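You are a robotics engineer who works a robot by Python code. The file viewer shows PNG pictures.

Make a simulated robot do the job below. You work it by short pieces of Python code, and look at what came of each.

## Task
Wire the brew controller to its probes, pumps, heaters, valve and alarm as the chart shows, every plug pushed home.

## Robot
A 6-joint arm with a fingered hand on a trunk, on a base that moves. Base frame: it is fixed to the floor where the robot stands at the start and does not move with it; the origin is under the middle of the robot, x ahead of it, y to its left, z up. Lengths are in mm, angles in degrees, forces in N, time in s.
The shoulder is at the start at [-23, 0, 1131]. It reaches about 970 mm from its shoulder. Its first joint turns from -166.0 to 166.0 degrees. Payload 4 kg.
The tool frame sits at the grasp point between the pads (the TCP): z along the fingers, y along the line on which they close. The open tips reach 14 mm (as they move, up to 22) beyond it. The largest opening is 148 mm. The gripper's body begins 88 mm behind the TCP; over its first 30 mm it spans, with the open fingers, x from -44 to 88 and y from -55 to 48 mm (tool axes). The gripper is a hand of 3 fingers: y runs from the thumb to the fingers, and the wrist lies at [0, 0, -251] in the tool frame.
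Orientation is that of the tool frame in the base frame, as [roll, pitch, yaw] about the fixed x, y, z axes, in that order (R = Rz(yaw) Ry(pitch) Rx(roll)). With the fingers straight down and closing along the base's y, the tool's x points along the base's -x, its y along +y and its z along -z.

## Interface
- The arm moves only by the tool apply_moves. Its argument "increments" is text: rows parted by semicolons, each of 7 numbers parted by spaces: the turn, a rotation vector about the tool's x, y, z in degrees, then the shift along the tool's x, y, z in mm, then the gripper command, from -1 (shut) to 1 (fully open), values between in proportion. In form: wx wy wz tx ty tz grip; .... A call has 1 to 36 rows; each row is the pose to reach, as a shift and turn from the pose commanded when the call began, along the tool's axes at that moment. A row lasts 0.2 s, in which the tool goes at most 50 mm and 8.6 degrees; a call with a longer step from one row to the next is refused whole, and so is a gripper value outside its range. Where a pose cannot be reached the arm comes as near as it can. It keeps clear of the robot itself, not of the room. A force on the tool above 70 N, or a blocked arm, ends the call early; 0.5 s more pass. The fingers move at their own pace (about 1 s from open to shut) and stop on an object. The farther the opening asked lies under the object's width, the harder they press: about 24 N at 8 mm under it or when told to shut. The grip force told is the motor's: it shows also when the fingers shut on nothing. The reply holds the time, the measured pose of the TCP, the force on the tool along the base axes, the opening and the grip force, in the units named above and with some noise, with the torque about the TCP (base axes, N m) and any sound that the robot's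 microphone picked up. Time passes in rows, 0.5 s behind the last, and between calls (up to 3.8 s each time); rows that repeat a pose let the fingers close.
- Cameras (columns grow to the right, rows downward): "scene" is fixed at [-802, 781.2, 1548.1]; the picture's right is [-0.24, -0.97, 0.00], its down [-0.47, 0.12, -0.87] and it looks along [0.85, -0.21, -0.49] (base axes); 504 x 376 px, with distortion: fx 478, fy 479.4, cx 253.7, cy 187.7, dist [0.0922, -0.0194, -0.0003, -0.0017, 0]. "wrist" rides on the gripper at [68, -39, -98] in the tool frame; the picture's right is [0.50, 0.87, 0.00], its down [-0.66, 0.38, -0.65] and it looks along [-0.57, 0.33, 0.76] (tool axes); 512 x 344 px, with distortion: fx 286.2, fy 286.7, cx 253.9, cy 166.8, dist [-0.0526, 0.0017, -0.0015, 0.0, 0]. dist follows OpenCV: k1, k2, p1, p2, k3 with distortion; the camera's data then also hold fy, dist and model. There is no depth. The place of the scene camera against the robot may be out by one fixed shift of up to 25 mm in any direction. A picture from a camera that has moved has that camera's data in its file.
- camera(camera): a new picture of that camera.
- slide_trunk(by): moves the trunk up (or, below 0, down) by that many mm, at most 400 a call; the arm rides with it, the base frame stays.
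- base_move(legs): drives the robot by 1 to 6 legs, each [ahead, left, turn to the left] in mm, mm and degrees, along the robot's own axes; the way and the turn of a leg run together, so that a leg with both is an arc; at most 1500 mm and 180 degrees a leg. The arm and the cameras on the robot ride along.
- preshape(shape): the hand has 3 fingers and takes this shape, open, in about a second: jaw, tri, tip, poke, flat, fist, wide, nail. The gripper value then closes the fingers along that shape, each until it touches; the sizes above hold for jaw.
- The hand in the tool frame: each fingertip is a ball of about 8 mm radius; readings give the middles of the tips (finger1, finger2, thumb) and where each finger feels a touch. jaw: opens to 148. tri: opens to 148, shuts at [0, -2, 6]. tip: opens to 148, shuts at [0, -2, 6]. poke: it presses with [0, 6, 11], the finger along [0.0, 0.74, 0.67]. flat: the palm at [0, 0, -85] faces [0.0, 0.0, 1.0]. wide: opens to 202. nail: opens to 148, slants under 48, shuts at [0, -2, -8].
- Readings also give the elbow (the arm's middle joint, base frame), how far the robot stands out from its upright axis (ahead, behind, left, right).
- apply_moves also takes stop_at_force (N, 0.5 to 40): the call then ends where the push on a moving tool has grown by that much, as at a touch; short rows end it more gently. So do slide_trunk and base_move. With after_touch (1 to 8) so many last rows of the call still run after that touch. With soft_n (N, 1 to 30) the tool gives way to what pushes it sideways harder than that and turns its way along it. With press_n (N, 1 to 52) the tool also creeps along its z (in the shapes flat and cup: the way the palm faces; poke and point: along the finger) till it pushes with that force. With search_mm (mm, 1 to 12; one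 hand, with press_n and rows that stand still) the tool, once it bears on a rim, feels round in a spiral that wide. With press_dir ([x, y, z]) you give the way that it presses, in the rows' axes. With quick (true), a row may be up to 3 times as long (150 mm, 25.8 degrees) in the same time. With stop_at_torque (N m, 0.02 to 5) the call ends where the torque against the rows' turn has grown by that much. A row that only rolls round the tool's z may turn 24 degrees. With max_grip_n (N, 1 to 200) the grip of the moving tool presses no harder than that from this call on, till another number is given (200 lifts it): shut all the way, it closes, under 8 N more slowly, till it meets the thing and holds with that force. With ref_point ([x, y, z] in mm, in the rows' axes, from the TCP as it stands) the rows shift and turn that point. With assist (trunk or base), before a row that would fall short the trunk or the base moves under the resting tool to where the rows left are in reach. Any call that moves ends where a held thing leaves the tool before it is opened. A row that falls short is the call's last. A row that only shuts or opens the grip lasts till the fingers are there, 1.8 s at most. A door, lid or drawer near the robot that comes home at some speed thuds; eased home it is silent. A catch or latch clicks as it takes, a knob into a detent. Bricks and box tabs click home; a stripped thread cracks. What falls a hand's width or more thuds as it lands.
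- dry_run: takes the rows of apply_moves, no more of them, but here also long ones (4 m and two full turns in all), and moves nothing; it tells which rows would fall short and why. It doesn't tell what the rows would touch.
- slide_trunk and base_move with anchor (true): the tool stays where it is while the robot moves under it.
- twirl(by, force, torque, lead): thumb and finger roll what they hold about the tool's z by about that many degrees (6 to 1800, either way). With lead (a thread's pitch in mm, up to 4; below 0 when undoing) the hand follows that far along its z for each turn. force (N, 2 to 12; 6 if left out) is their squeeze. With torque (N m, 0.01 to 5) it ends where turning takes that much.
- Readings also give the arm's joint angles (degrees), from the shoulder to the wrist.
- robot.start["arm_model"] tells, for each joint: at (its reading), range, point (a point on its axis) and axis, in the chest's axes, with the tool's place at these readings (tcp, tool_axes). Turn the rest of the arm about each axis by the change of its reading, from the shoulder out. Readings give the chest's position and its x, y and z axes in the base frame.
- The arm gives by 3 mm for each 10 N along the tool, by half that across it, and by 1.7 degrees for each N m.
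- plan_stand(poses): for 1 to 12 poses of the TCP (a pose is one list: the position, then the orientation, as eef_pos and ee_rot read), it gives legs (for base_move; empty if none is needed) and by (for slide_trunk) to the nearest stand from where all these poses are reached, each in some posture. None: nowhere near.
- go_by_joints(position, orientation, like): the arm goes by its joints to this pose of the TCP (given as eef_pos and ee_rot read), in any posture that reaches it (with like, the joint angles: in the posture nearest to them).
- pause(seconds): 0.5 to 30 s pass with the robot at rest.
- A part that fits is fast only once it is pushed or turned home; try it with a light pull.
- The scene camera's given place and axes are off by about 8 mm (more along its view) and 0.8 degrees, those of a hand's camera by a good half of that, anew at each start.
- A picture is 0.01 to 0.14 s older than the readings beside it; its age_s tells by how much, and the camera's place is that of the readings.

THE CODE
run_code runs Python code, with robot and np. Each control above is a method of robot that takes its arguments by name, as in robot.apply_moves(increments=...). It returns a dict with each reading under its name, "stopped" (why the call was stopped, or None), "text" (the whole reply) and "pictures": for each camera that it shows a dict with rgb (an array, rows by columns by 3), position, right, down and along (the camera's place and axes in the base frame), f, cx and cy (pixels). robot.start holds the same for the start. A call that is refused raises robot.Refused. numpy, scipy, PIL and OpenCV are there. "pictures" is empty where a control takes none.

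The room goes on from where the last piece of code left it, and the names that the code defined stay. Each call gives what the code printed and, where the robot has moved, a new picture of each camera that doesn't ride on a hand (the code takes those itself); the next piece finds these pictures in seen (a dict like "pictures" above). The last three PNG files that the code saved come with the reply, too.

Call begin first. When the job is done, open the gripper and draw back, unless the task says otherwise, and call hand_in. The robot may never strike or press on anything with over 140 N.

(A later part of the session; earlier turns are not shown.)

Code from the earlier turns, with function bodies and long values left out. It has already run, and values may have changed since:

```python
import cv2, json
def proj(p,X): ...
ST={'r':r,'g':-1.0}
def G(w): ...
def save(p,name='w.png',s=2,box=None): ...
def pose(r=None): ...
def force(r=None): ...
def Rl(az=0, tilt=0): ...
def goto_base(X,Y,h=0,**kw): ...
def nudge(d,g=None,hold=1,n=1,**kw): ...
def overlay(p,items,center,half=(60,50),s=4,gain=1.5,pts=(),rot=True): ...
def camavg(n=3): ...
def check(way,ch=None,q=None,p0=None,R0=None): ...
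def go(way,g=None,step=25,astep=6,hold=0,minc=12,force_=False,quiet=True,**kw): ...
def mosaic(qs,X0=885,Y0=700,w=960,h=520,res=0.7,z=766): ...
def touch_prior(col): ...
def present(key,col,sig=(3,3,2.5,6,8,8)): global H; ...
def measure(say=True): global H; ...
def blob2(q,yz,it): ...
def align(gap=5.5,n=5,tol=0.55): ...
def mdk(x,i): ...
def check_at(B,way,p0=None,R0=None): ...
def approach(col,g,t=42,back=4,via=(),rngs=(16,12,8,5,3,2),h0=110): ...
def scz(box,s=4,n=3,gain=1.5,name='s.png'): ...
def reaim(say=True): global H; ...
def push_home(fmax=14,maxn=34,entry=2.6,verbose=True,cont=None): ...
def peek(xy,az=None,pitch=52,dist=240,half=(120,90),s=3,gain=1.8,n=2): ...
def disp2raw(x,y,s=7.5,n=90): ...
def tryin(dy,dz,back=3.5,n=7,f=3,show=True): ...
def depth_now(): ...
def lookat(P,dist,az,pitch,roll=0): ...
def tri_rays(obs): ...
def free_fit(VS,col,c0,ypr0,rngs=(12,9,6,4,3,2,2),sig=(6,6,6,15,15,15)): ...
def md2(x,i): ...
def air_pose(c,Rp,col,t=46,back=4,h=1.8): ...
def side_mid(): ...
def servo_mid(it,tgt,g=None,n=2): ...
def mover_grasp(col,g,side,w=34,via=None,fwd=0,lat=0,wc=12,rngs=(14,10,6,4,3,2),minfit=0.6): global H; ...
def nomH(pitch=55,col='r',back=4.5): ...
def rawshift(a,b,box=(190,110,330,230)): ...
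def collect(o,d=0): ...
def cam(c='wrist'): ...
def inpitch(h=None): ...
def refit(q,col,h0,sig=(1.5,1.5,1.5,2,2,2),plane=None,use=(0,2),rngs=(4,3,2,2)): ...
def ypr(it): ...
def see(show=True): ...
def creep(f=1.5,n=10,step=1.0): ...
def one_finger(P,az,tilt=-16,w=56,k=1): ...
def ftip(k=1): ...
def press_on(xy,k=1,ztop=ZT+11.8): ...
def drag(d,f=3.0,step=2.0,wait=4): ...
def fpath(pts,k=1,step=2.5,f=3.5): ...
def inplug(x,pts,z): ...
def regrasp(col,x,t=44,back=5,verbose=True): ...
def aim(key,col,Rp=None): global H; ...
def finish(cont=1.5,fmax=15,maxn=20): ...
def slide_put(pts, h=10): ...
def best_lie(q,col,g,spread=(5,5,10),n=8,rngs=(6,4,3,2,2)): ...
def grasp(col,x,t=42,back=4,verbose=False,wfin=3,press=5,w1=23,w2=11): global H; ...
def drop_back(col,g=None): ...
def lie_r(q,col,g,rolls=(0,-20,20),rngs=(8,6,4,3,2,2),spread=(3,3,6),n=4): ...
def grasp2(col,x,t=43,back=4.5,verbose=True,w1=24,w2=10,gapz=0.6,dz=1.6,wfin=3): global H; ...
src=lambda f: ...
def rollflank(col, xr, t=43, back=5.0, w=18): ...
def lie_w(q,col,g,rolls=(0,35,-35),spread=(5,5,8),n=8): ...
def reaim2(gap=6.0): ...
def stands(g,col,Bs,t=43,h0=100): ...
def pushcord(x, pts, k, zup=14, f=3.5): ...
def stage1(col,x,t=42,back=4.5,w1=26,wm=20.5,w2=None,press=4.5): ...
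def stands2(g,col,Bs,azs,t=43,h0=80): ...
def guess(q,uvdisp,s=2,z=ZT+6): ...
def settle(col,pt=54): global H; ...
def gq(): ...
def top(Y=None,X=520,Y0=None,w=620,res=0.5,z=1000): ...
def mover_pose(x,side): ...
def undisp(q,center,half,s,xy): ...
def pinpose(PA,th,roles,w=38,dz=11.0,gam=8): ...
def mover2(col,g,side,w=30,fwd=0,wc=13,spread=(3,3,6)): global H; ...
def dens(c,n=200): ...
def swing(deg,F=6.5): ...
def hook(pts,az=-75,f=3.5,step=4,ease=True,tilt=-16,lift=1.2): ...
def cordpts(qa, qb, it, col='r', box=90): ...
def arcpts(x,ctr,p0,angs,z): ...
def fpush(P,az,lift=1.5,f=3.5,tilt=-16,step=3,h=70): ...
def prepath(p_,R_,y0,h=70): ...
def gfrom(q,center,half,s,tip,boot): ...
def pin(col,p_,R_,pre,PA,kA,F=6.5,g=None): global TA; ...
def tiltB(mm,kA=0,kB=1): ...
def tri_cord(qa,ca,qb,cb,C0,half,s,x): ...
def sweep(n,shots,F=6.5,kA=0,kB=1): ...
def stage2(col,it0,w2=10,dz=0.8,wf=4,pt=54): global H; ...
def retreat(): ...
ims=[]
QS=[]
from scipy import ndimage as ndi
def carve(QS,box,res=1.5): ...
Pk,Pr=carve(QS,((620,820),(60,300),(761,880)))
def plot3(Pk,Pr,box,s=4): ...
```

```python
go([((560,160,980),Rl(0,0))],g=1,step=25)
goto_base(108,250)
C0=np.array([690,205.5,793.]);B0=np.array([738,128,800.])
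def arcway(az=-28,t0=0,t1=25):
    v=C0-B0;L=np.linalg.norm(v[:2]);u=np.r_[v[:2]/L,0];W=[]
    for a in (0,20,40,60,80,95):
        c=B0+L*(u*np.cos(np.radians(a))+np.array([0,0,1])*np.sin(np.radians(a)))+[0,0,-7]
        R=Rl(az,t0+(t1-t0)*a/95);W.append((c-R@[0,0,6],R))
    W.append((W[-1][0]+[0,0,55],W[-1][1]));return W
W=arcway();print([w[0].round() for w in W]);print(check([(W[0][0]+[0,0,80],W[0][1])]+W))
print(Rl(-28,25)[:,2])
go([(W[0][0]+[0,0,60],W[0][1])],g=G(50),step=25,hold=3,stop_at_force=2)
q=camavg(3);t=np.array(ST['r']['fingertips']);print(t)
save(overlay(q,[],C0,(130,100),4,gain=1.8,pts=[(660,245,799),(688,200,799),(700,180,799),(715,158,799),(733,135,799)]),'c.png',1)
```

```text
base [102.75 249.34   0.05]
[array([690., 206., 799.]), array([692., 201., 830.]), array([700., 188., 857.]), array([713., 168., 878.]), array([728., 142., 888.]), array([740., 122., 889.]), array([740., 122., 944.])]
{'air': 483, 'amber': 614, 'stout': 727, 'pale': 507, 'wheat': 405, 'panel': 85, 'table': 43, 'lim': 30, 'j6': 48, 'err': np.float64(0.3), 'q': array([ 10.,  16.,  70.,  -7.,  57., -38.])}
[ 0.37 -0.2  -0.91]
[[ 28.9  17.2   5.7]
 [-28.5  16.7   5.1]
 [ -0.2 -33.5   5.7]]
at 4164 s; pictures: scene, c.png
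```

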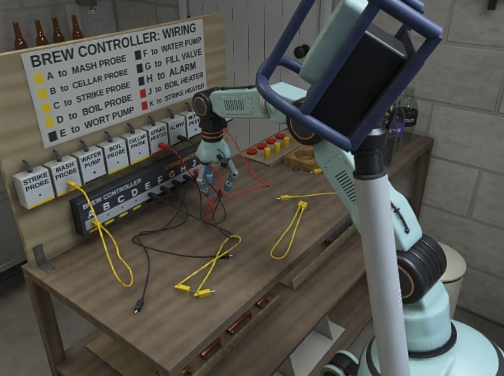

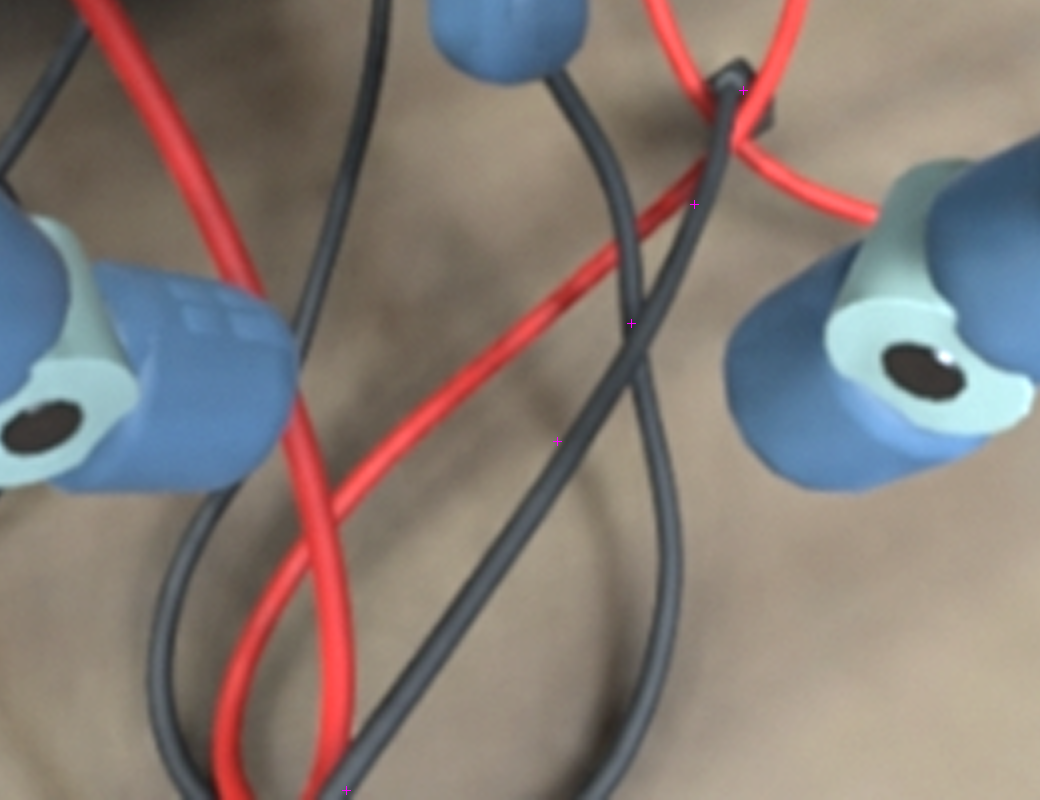

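```python
C0=np.array([689,207,793.]);W=arcway(az=-22)
go([(W[0][0]+[0,0,45],W[0][1])],g=G(31),step=10,hold=4,stop_at_force=2)
go([(W[0][0]+[0,0,18],W[0][1])],step=5,hold=2,stop_at_force=2)
q=camavg(2);a=overlay(q,[],C0,(100,90),3,gain=1.8,pts=[(688,200,799),(686,203,799)])
print([ftip(k).round() for k in range(3)])
save(a,'c.png',1.5)
```

```text
[array([688., 231., 811.]), array([713., 199., 812.]), array([673., 193., 811.])]
at 4167 s; pictures: scene, c.png
```

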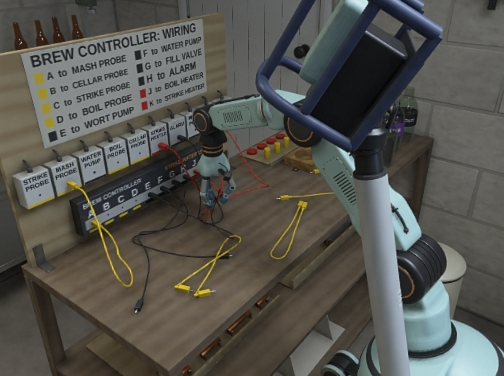

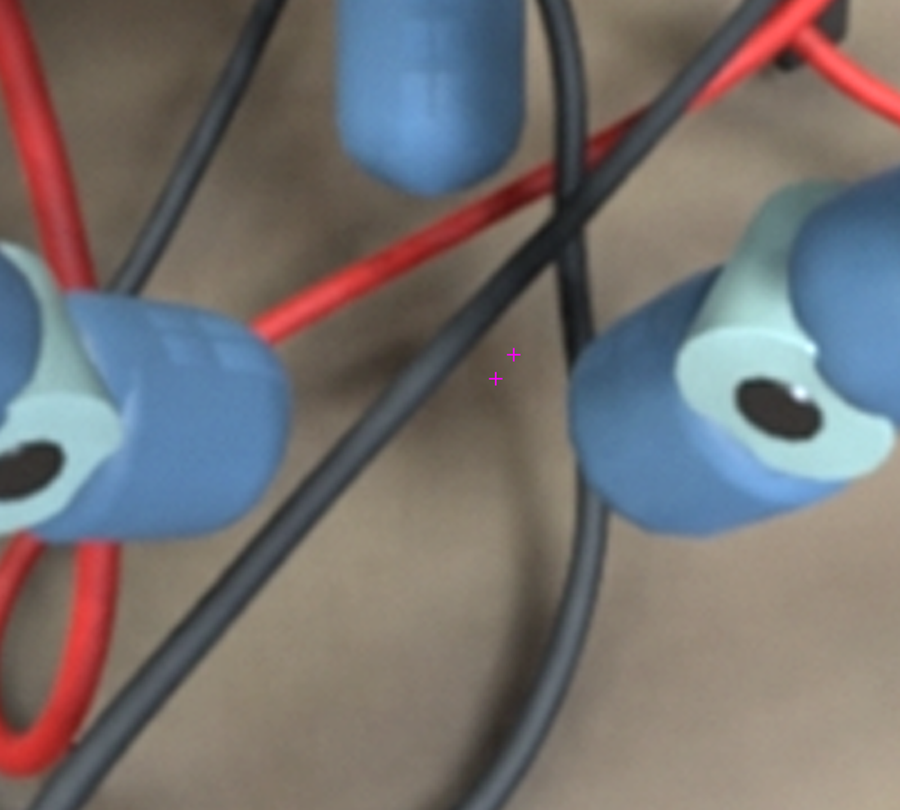

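```python
nudge([1.5,1,-10],n=3,hold=2);q=camavg(2);a=overlay(q,[],C0,(100,90),3,gain=1.8)
nudge([0,0,-9],n=3,hold=2);q=camavg(2);b_=overlay(q,[],C0,(100,90),3,gain=1.8)
print([ftip(k).round() for k in range(3)],force())
save(np.hstack([a,b_]),'c.png',1.2)
```

```text
[array([688., 233., 792.]), array([713., 201., 793.]), array([673., 195., 792.])] [ 0.49 -0.43  0.36]
at 4170 s; pictures: scene, c.png
```

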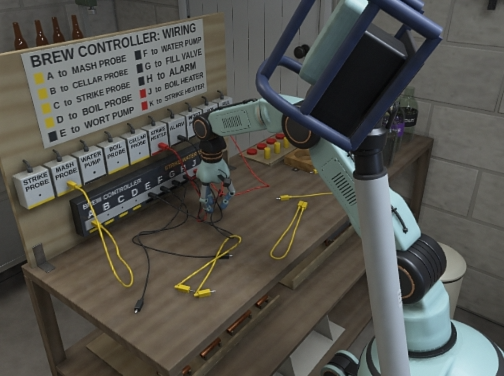

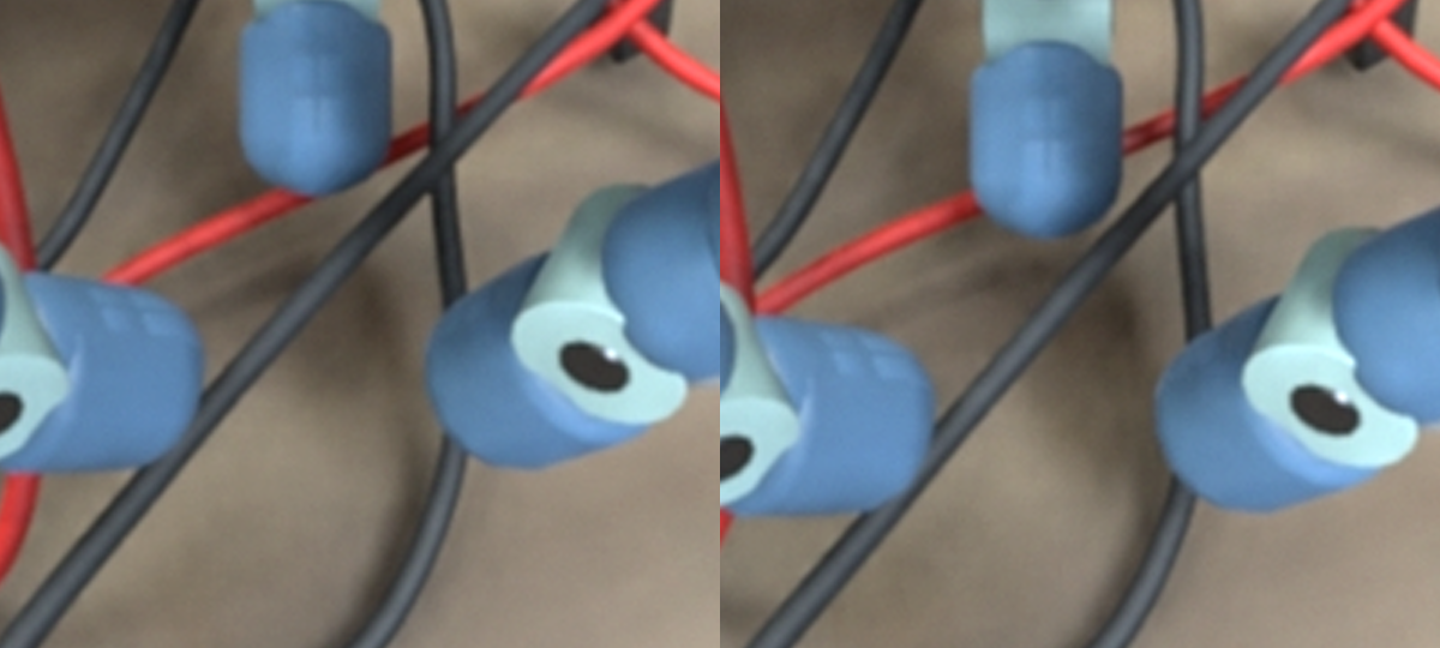

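```python
nudge([4,3,6],n=2,hold=2);q=camavg(2);a=overlay(q,[],q['tcp'],(100,90),3,gain=1.8)
nudge([1.5,1.5,-7],n=3,hold=2);q=camavg(2);b_=overlay(q,[],q['tcp'],(100,90),3,gain=1.8)
print([ftip(k).round() for k in range(3)],force())
save(np.hstack([a,b_]),'c.png',1.2)
```

```text
[array([695., 237., 792.]), array([720., 205., 792.]), array([680., 199., 792.])] [ 0.   -0.26 -0.09]
at 4172 s; pictures: scene, c.png
```

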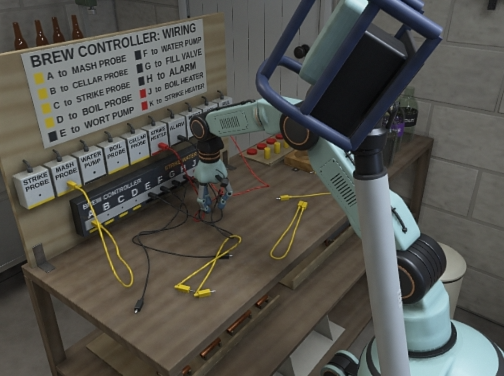

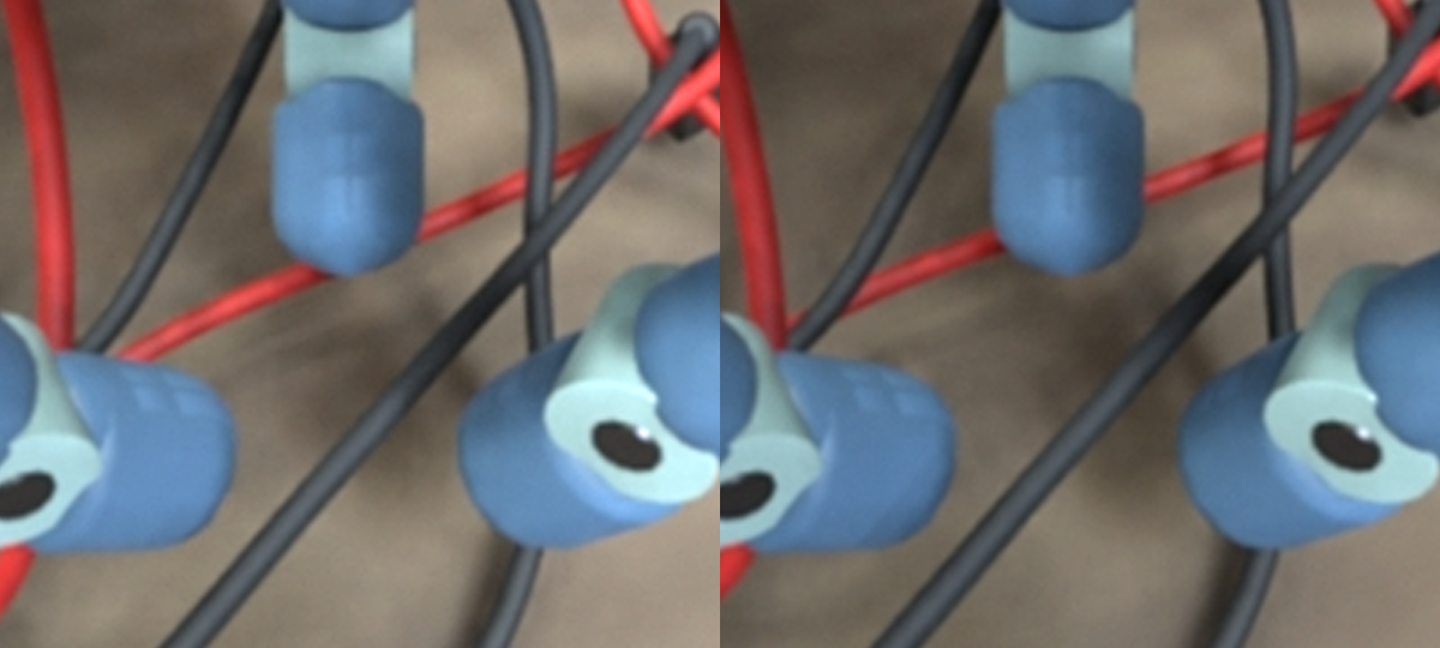

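```python
nudge([0,0,-3],hold=1)
ims=[]
for w in (22,15):
    nudge([0,0,0],g=G(w),hold=4);q=camavg(2);ims.append(overlay(q,[],q['tcp'],(100,90),3,gain=1.8));gq()
print([ftip(k).round() for k in range(3)],force())
save(np.hstack(ims),'c.png',1.2)
```

```text
grip: sep 34.6 D 27.8 w 22.1 F 0.1 [False, False, False]
grip: sep 27.1 D 23.4 w 15.8 F 0.0 [False, False, False]
[array([696., 229., 789.]), array([711., 208., 789.]), array([684., 204., 789.])] [0.13 0.07 0.17]
at 4175 s; pictures: scene, c.png
```

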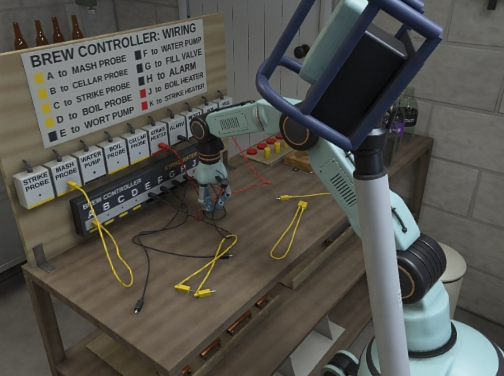

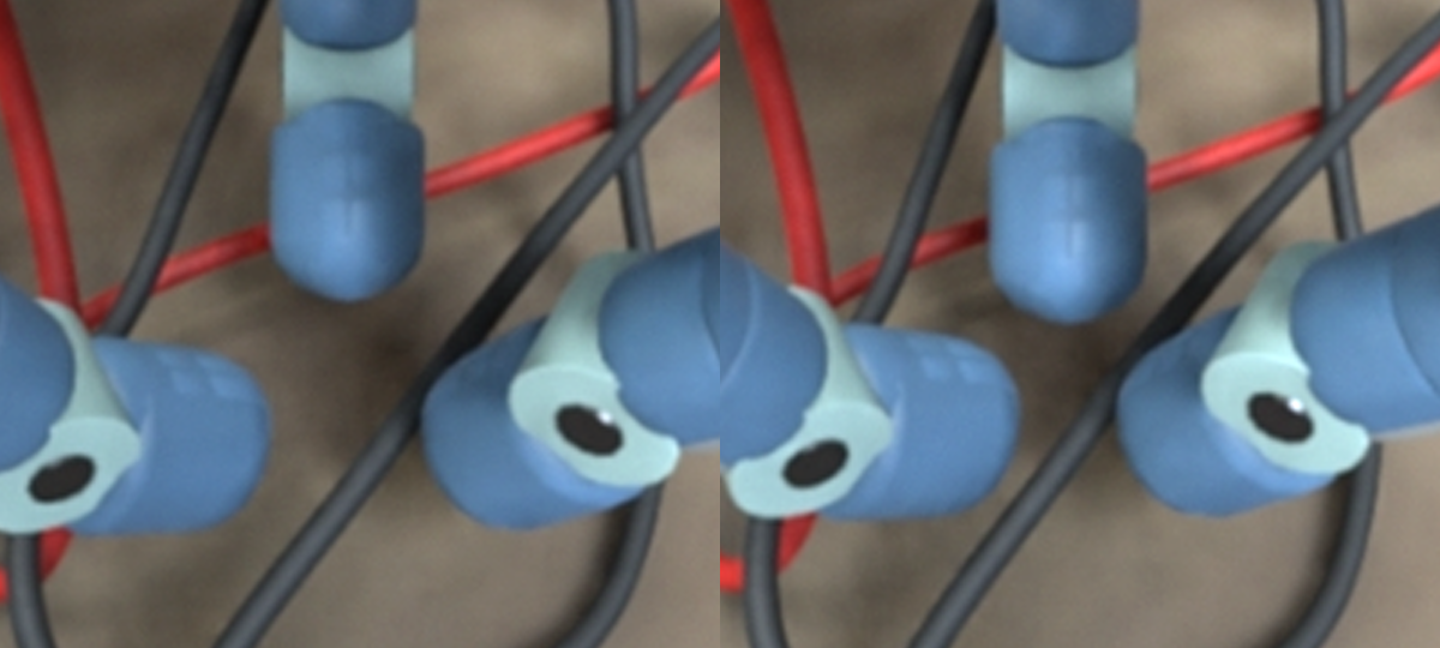

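```python
nudge([0,0,0],g=G(31),hold=3);p0,R0_=pose()
nudge([0,0,30],n=4,hold=2)
Q2=[]
for d in ((0,0,30),(-22,-14,30),(-45,-28,35),(-45,-28,70),(0,0,70)):
    go([(p0+d,R0_)],g=G(70) if d[2]>32 else G(31),step=12,hold=4,stop_at_force=2);Q2.append(camavg(2))
def tri_cord(Qs,X,Y,dirn,zr=(765,815),lat=15):
    # search lateral offset and height of a dark cord near (X,Y) running along dirn
    d=np.array([np.cos(np.radians(dirn)),np.sin(np.radians(dirn)),0]);n=np.array([-d[1],d[0],0])
    ls=np.arange(-lat,lat,.5);zs=np.arange(*zr,.5);S=np.zeros((len(ls),len(zs)))
    for q in Qs:
        a=q['rgb'].astype(float);L=a.mean(2);bg=ndi.grey_closing(L,size=(21,21));dk=ndi.gaussian_filter(((L<0.8*bg)&(abs(a[...,0]-a[...,2])<10)).astype(float),2.5)
        for t in (-3,0,3):
            P=np.array([X,Y,0])+t*d+ls[:,None,None]*n+zs[None,:,None]*np.array([0,0,1.]);uv=proj(q,P.reshape(-1,3))
            S+=ndi.map_coordinates(dk,uv[:,::-1].T,order=1).reshape(S.shape)
    i,j=np.unravel_index(S.argmax(),S.shape);return (np.array([X,Y,zs[j]])+ls[i]*n).round(1),round(S.max()/3/len(Qs),2)
CP=[tri_cord(Q2,X,Y,-58) for X,Y in ((678,218),(686,205),(693,193),(715,158))];print(CP)
save(np.hstack([overlay(q,[],C0,(100,90),2,gain=1.8,pts=[c[0] for c in CP]) for q in Q2[1:]]),'c.png',1)
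```

```text
[(array([683.1, 221.2, 783. ]), np.float64(0.55)), (array([690.2, 207.6, 790. ]), np.float64(0.65)), (array([698.5, 196.4, 788. ]), np.float64(0.67)), (array([721.8, 162.2, 780. ]), np.float64(0.74))]
at 4189 s; pictures: scene, c.png
```

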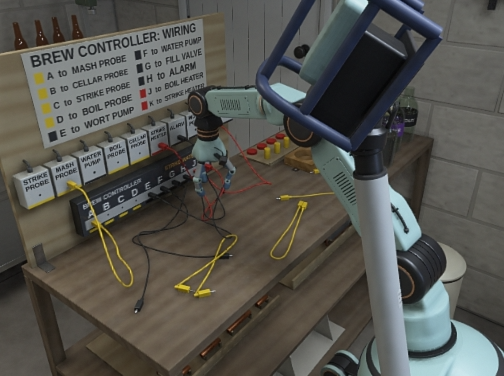

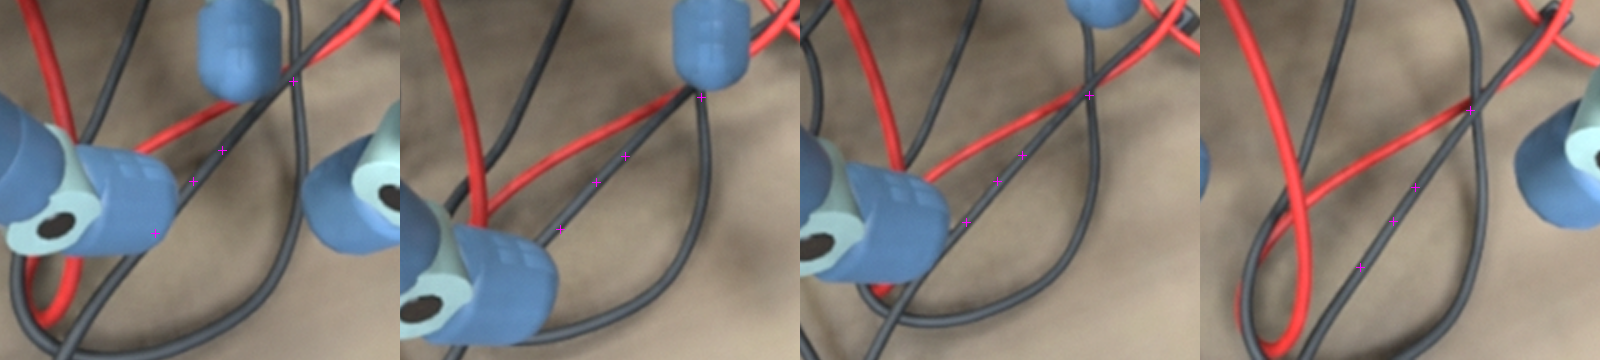

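```python
R0_=Rl(-22,0);cc=np.array([686.,215.5,785]);n_=np.array([.85,.53,0]);c=cc+4.7*n_
go([(c+[0,0,45],R0_)],g=G(23),step=12,hold=5,stop_at_force=2)
go([(c+[0,0,14],R0_)],step=5,hold=3,stop_at_force=2)
e=c-pose()[0];e[2]=0;print(e);nudge(e,hold=2)
q=camavg(2);a=overlay(q,[],q['tcp'],(100,90),3,gain=1.8,pts=[cc])
nudge([0,0,-8],n=3,hold=2);q=camavg(2);b_=overlay(q,[],q['tcp'],(100,90),3,gain=1.8,pts=[cc])
print([ftip(k).round() for k in range(3)],force())
save(np.hstack([a,b_]),'c.png',1.2)
```

```text
[1.66 0.05 0.  ]
[array([689., 238., 786.]), array([710., 211., 785.]), array([677., 208., 786.])] [ 0.36 -0.22  0.18]
at 4195 s; pictures: scene, c.png
```

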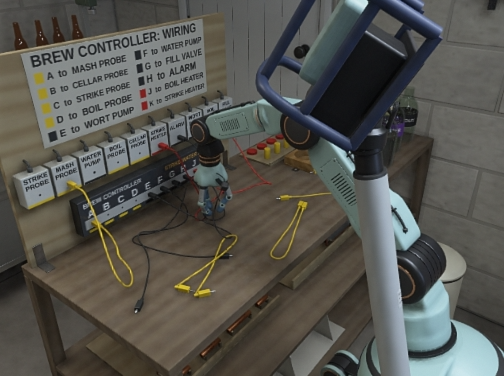

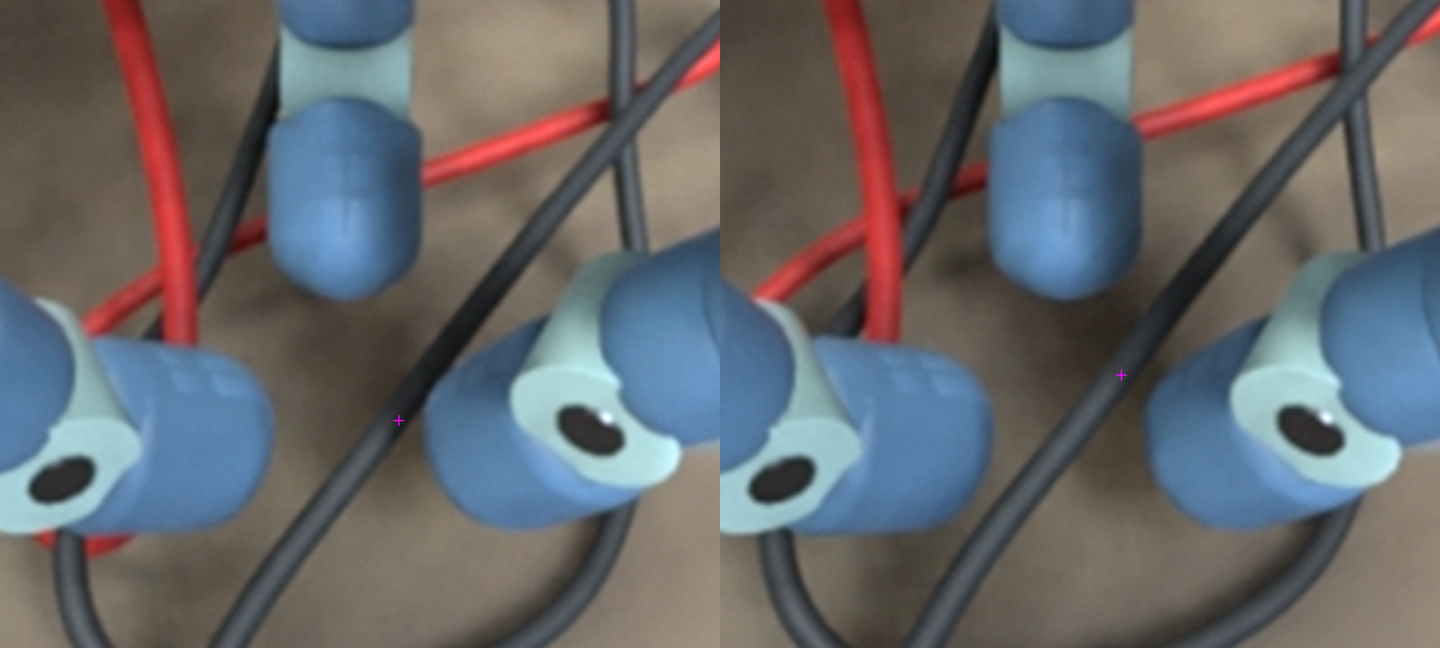

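```python
nudge([0,0,-9],n=3,hold=2);ims=[]
q=camavg(2);ims.append(overlay(q,[],q['tcp'],(100,90),3,gain=1.8,pts=[cc]))
nudge([0,0,0],g=G(14),hold=4);gq()
nudge([0,0,0],g=G(7.5),hold=4);q=camavg(2);ims.append(overlay(q,[],q['tcp'],(100,90),3,gain=1.8));gq()
print([ftip(k).round() for k in range(3)],force())
save(np.hstack(ims),'c.png',1.2)
```

```text
grip: sep 26.7 D 21.6 w 13.7 F 0.0 [False, False, False]
grip: sep 13.3 D 10.3 w 6.7 F 2.0 [False, False, False]
[array([691., 225., 779.]), array([698., 215., 779.]), array([685., 214., 778.])] [ 0.05  0.14 -0.15]
at 4201 s; pictures: scene, c.png
```

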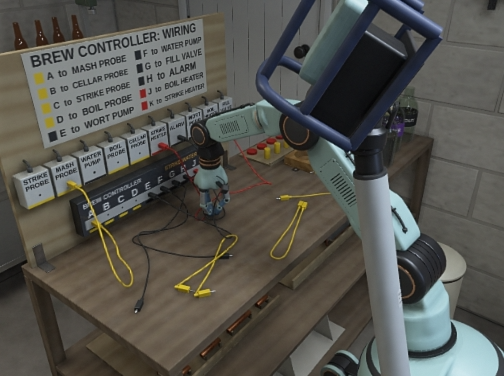

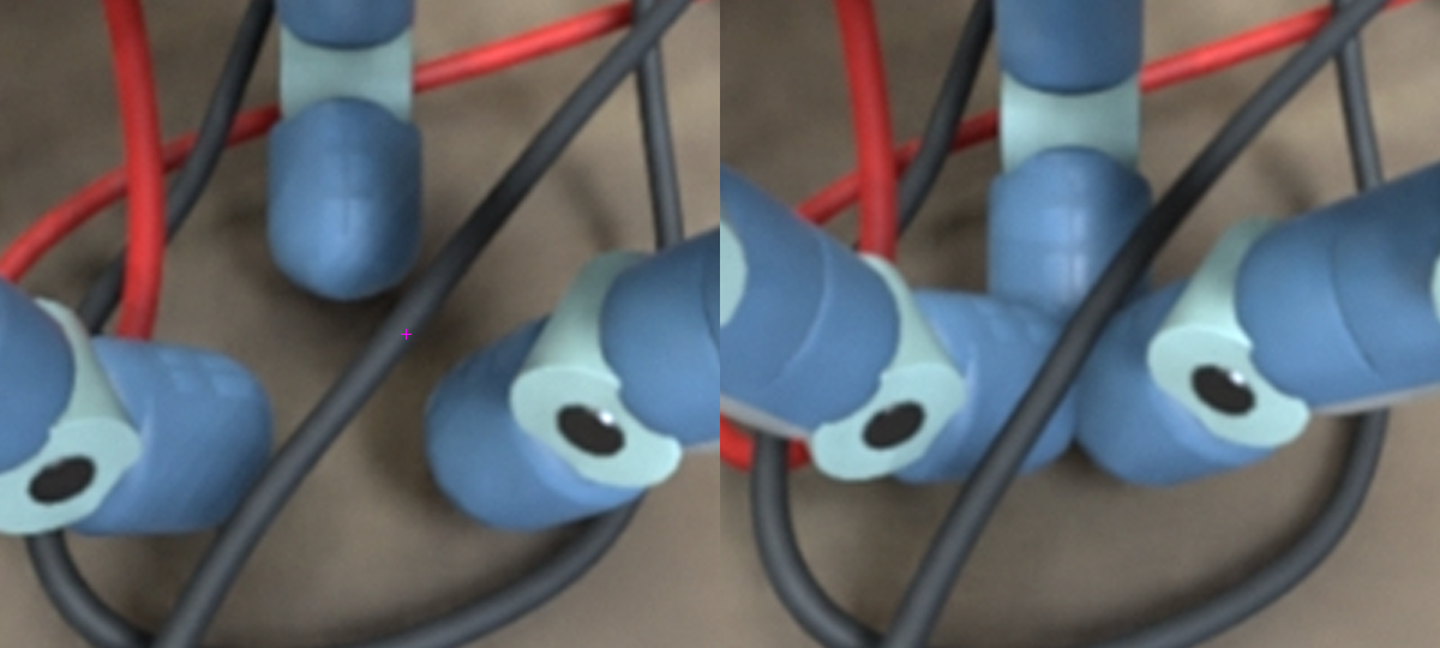

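```python
C0=np.array([691,215,790.]);B0=np.array([738,128,800.]);W=arcway(az=-22)
print([w[0].round() for w in W])
r=go(W[1:4],step=6,astep=3,hold=2,stop_at_force=2);print(r['stopped'],force())
q=camavg(2);a=np.clip(q['rgb'][::-1,::-1]*1.7,0,255).astype(np.uint8)
r=go(W[4:6],step=6,astep=3,hold=2,stop_at_force=2);print(r['stopped'],force())
q=camavg(2);b_=np.clip(q['rgb'][::-1,::-1]*1.7,0,255).astype(np.uint8)
save(np.hstack([a,b_]),'c.png',1.5)
scz((150,110,290,280),s=6,n=4,gain=1.7)
```

```text
[array([691., 215., 799.]), array([693., 210., 833.]), array([701., 195., 862.]), array([713., 172., 884.]), array([728., 144., 896.]), array([740., 121., 897.]), array([740., 121., 952.])]
STOPPED: stopped in row 5: the held thing left the tool; the commanded pose is now the measured one
stopped in row 5: the held thing left the tool; the commanded pose is now the measured one [0.23 0.46 0.6 ]
None [0.02 0.07 0.07]
at 4211 s; pictures: scene, c.png, s.png
```

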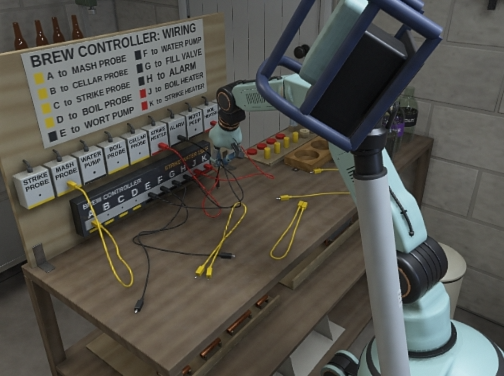

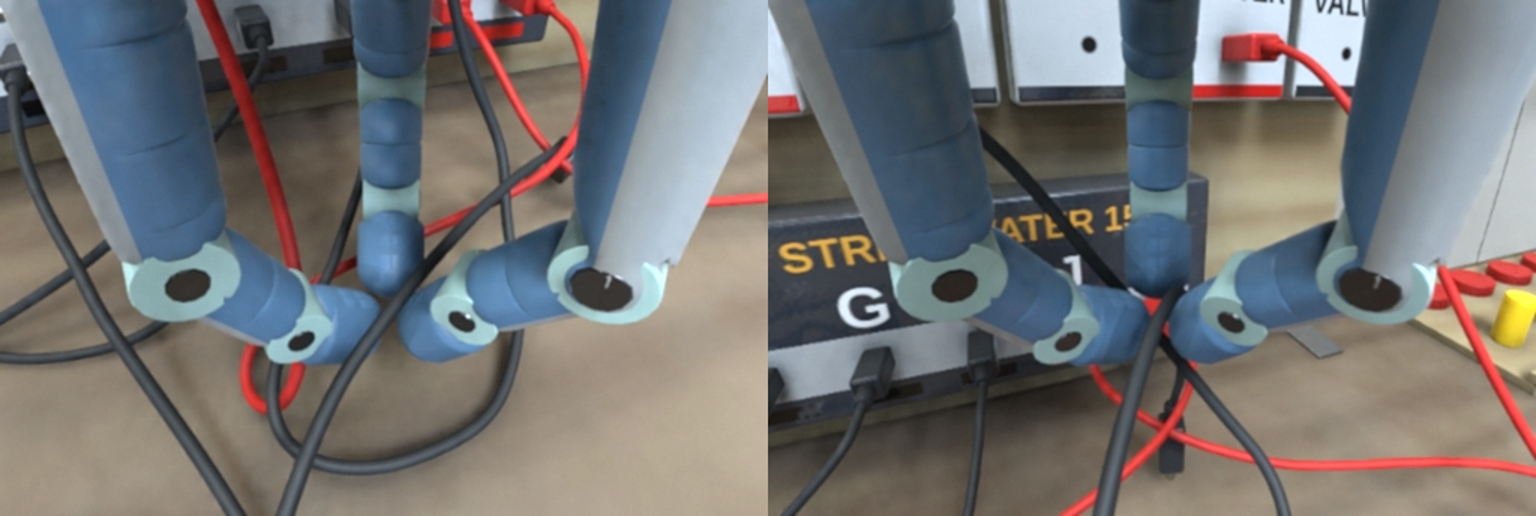

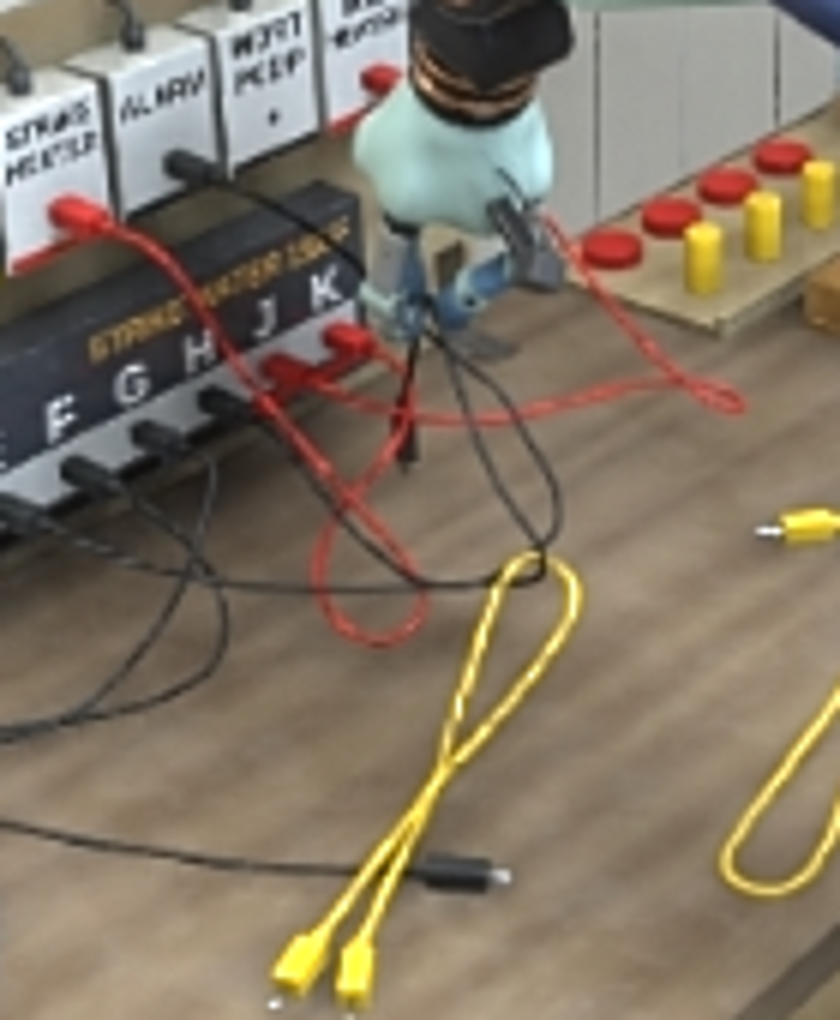

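```python
gq()
p,R=pose()
r=go([(p+[0,0,62],R)],step=6,astep=3,hold=2,stop_at_force=2);print(r['stopped'],force(),pose()[0]);gq()
q=camavg(2);a=np.clip(q['rgb'][::-1,::-1]*1.7,0,255).astype(np.uint8)
save(a,'c.png',2)
scz((150,110,290,280),s=6,n=4,gain=1.7)
```

```text
grip: sep 19.9 D 17.7 w 7.1 F 0.1 [False, False, False]
None [-0.18  0.21 -0.59] [741.47 121.35 960.8 ]
grip: sep 19.8 D 17.0 w 7.9 F 0.0 [False, False, False]
at 4215 s; pictures: scene, c.png, s.png
```

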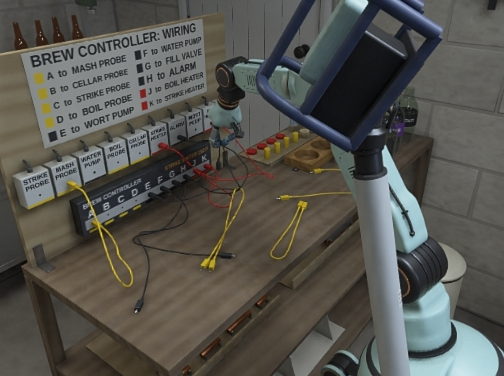

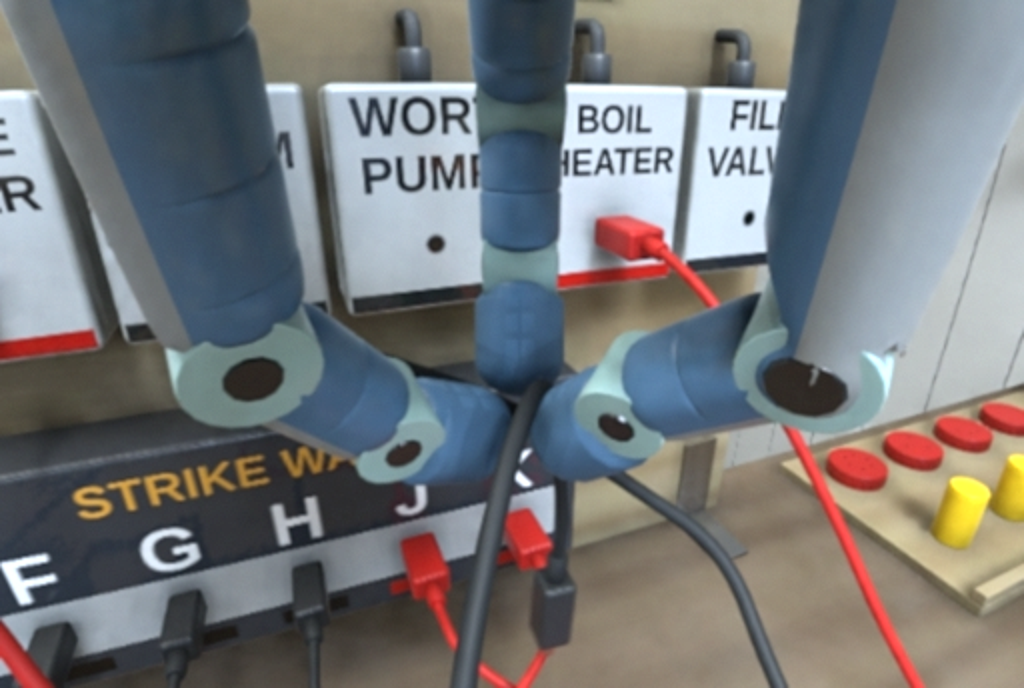

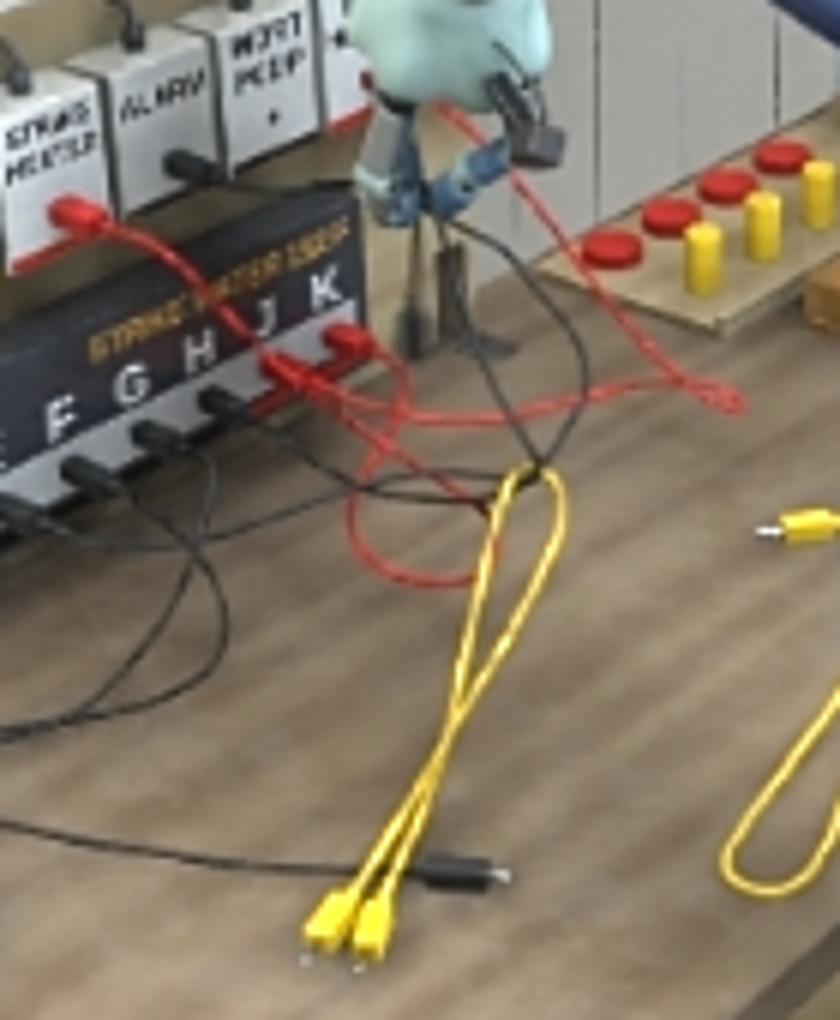

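```python
p,R=pose()
r=go([((690,105,962),R)],step=5,astep=3,hold=2,stop_at_force=1.5);print(r['stopped'],force(),pose()[0]);gq()
q=camavg(2);a=np.clip(q['rgb'][::-1,::-1]*1.7,0,255).astype(np.uint8)
save(a,'c.png',2)
scz((150,110,290,280),s=6,n=4,gain=1.7)
```

```text
None [-0.11  0.01  0.04] [690.65 105.93 960.6 ]
grip: sep 20.0 D 17.4 w 8.5 F 0.1 [False, False, False]
at 4221 s; pictures: scene, c.png, s.png
```

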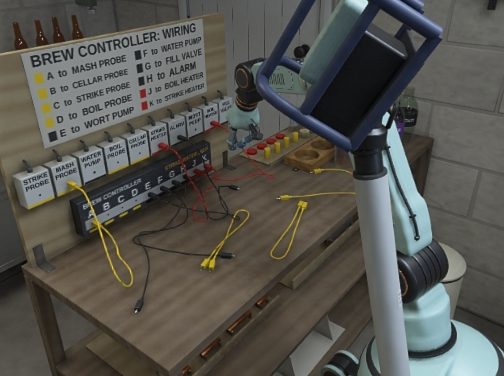

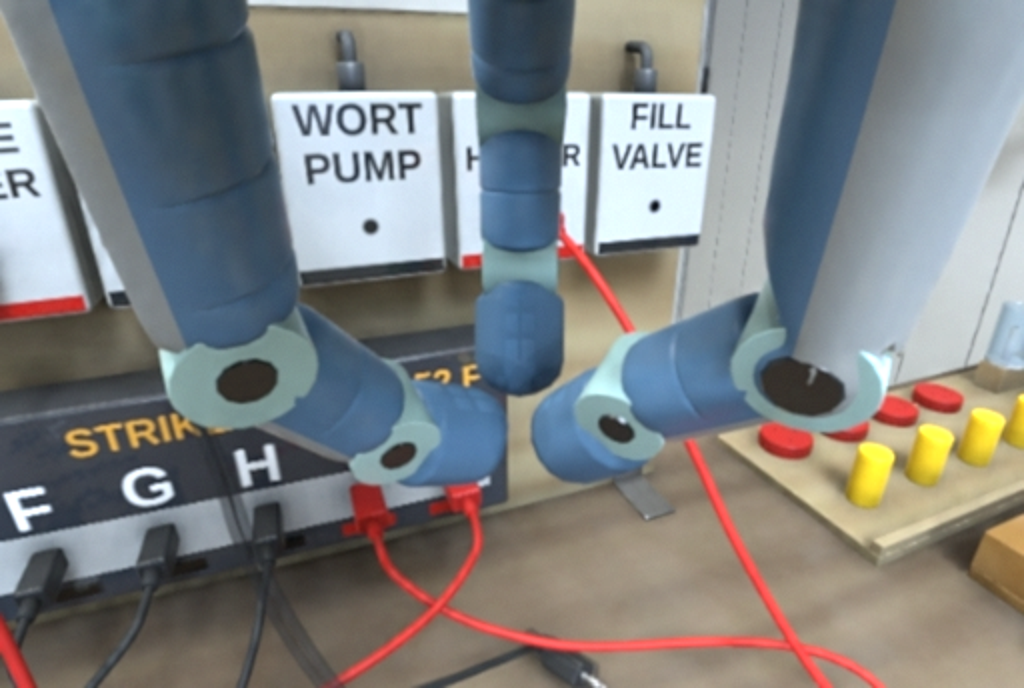

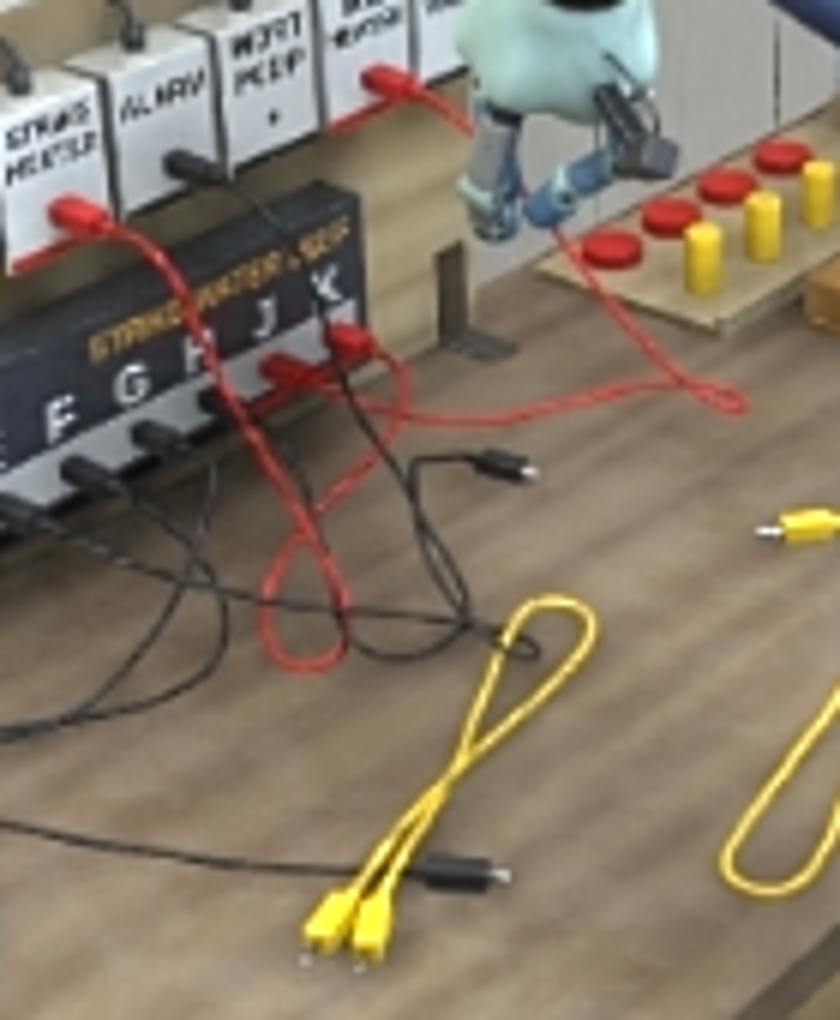

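```python
go([((600,130,940),Rl(0,0))],g=1,step=25,hold=4);q1=camavg(2)
go([((520,170,930),Rl(0,-3))],g=1,step=25,hold=3);q2=camavg(2)
go([((500,330,930),Rl(0,-3))],g=1,step=25,hold=3);q3=camavg(2)
save(mosaic([q1,q2,q3],X0=830,Y0=480,w=500,h=400,res=0.35),'o.png',1)
save(np.clip(q1['rgb'][::-1,::-1]*1.7,0,255).astype(np.uint8),'w.png',2.5)
```

```text
at 4226 s; pictures: scene, o.png, w.png
```

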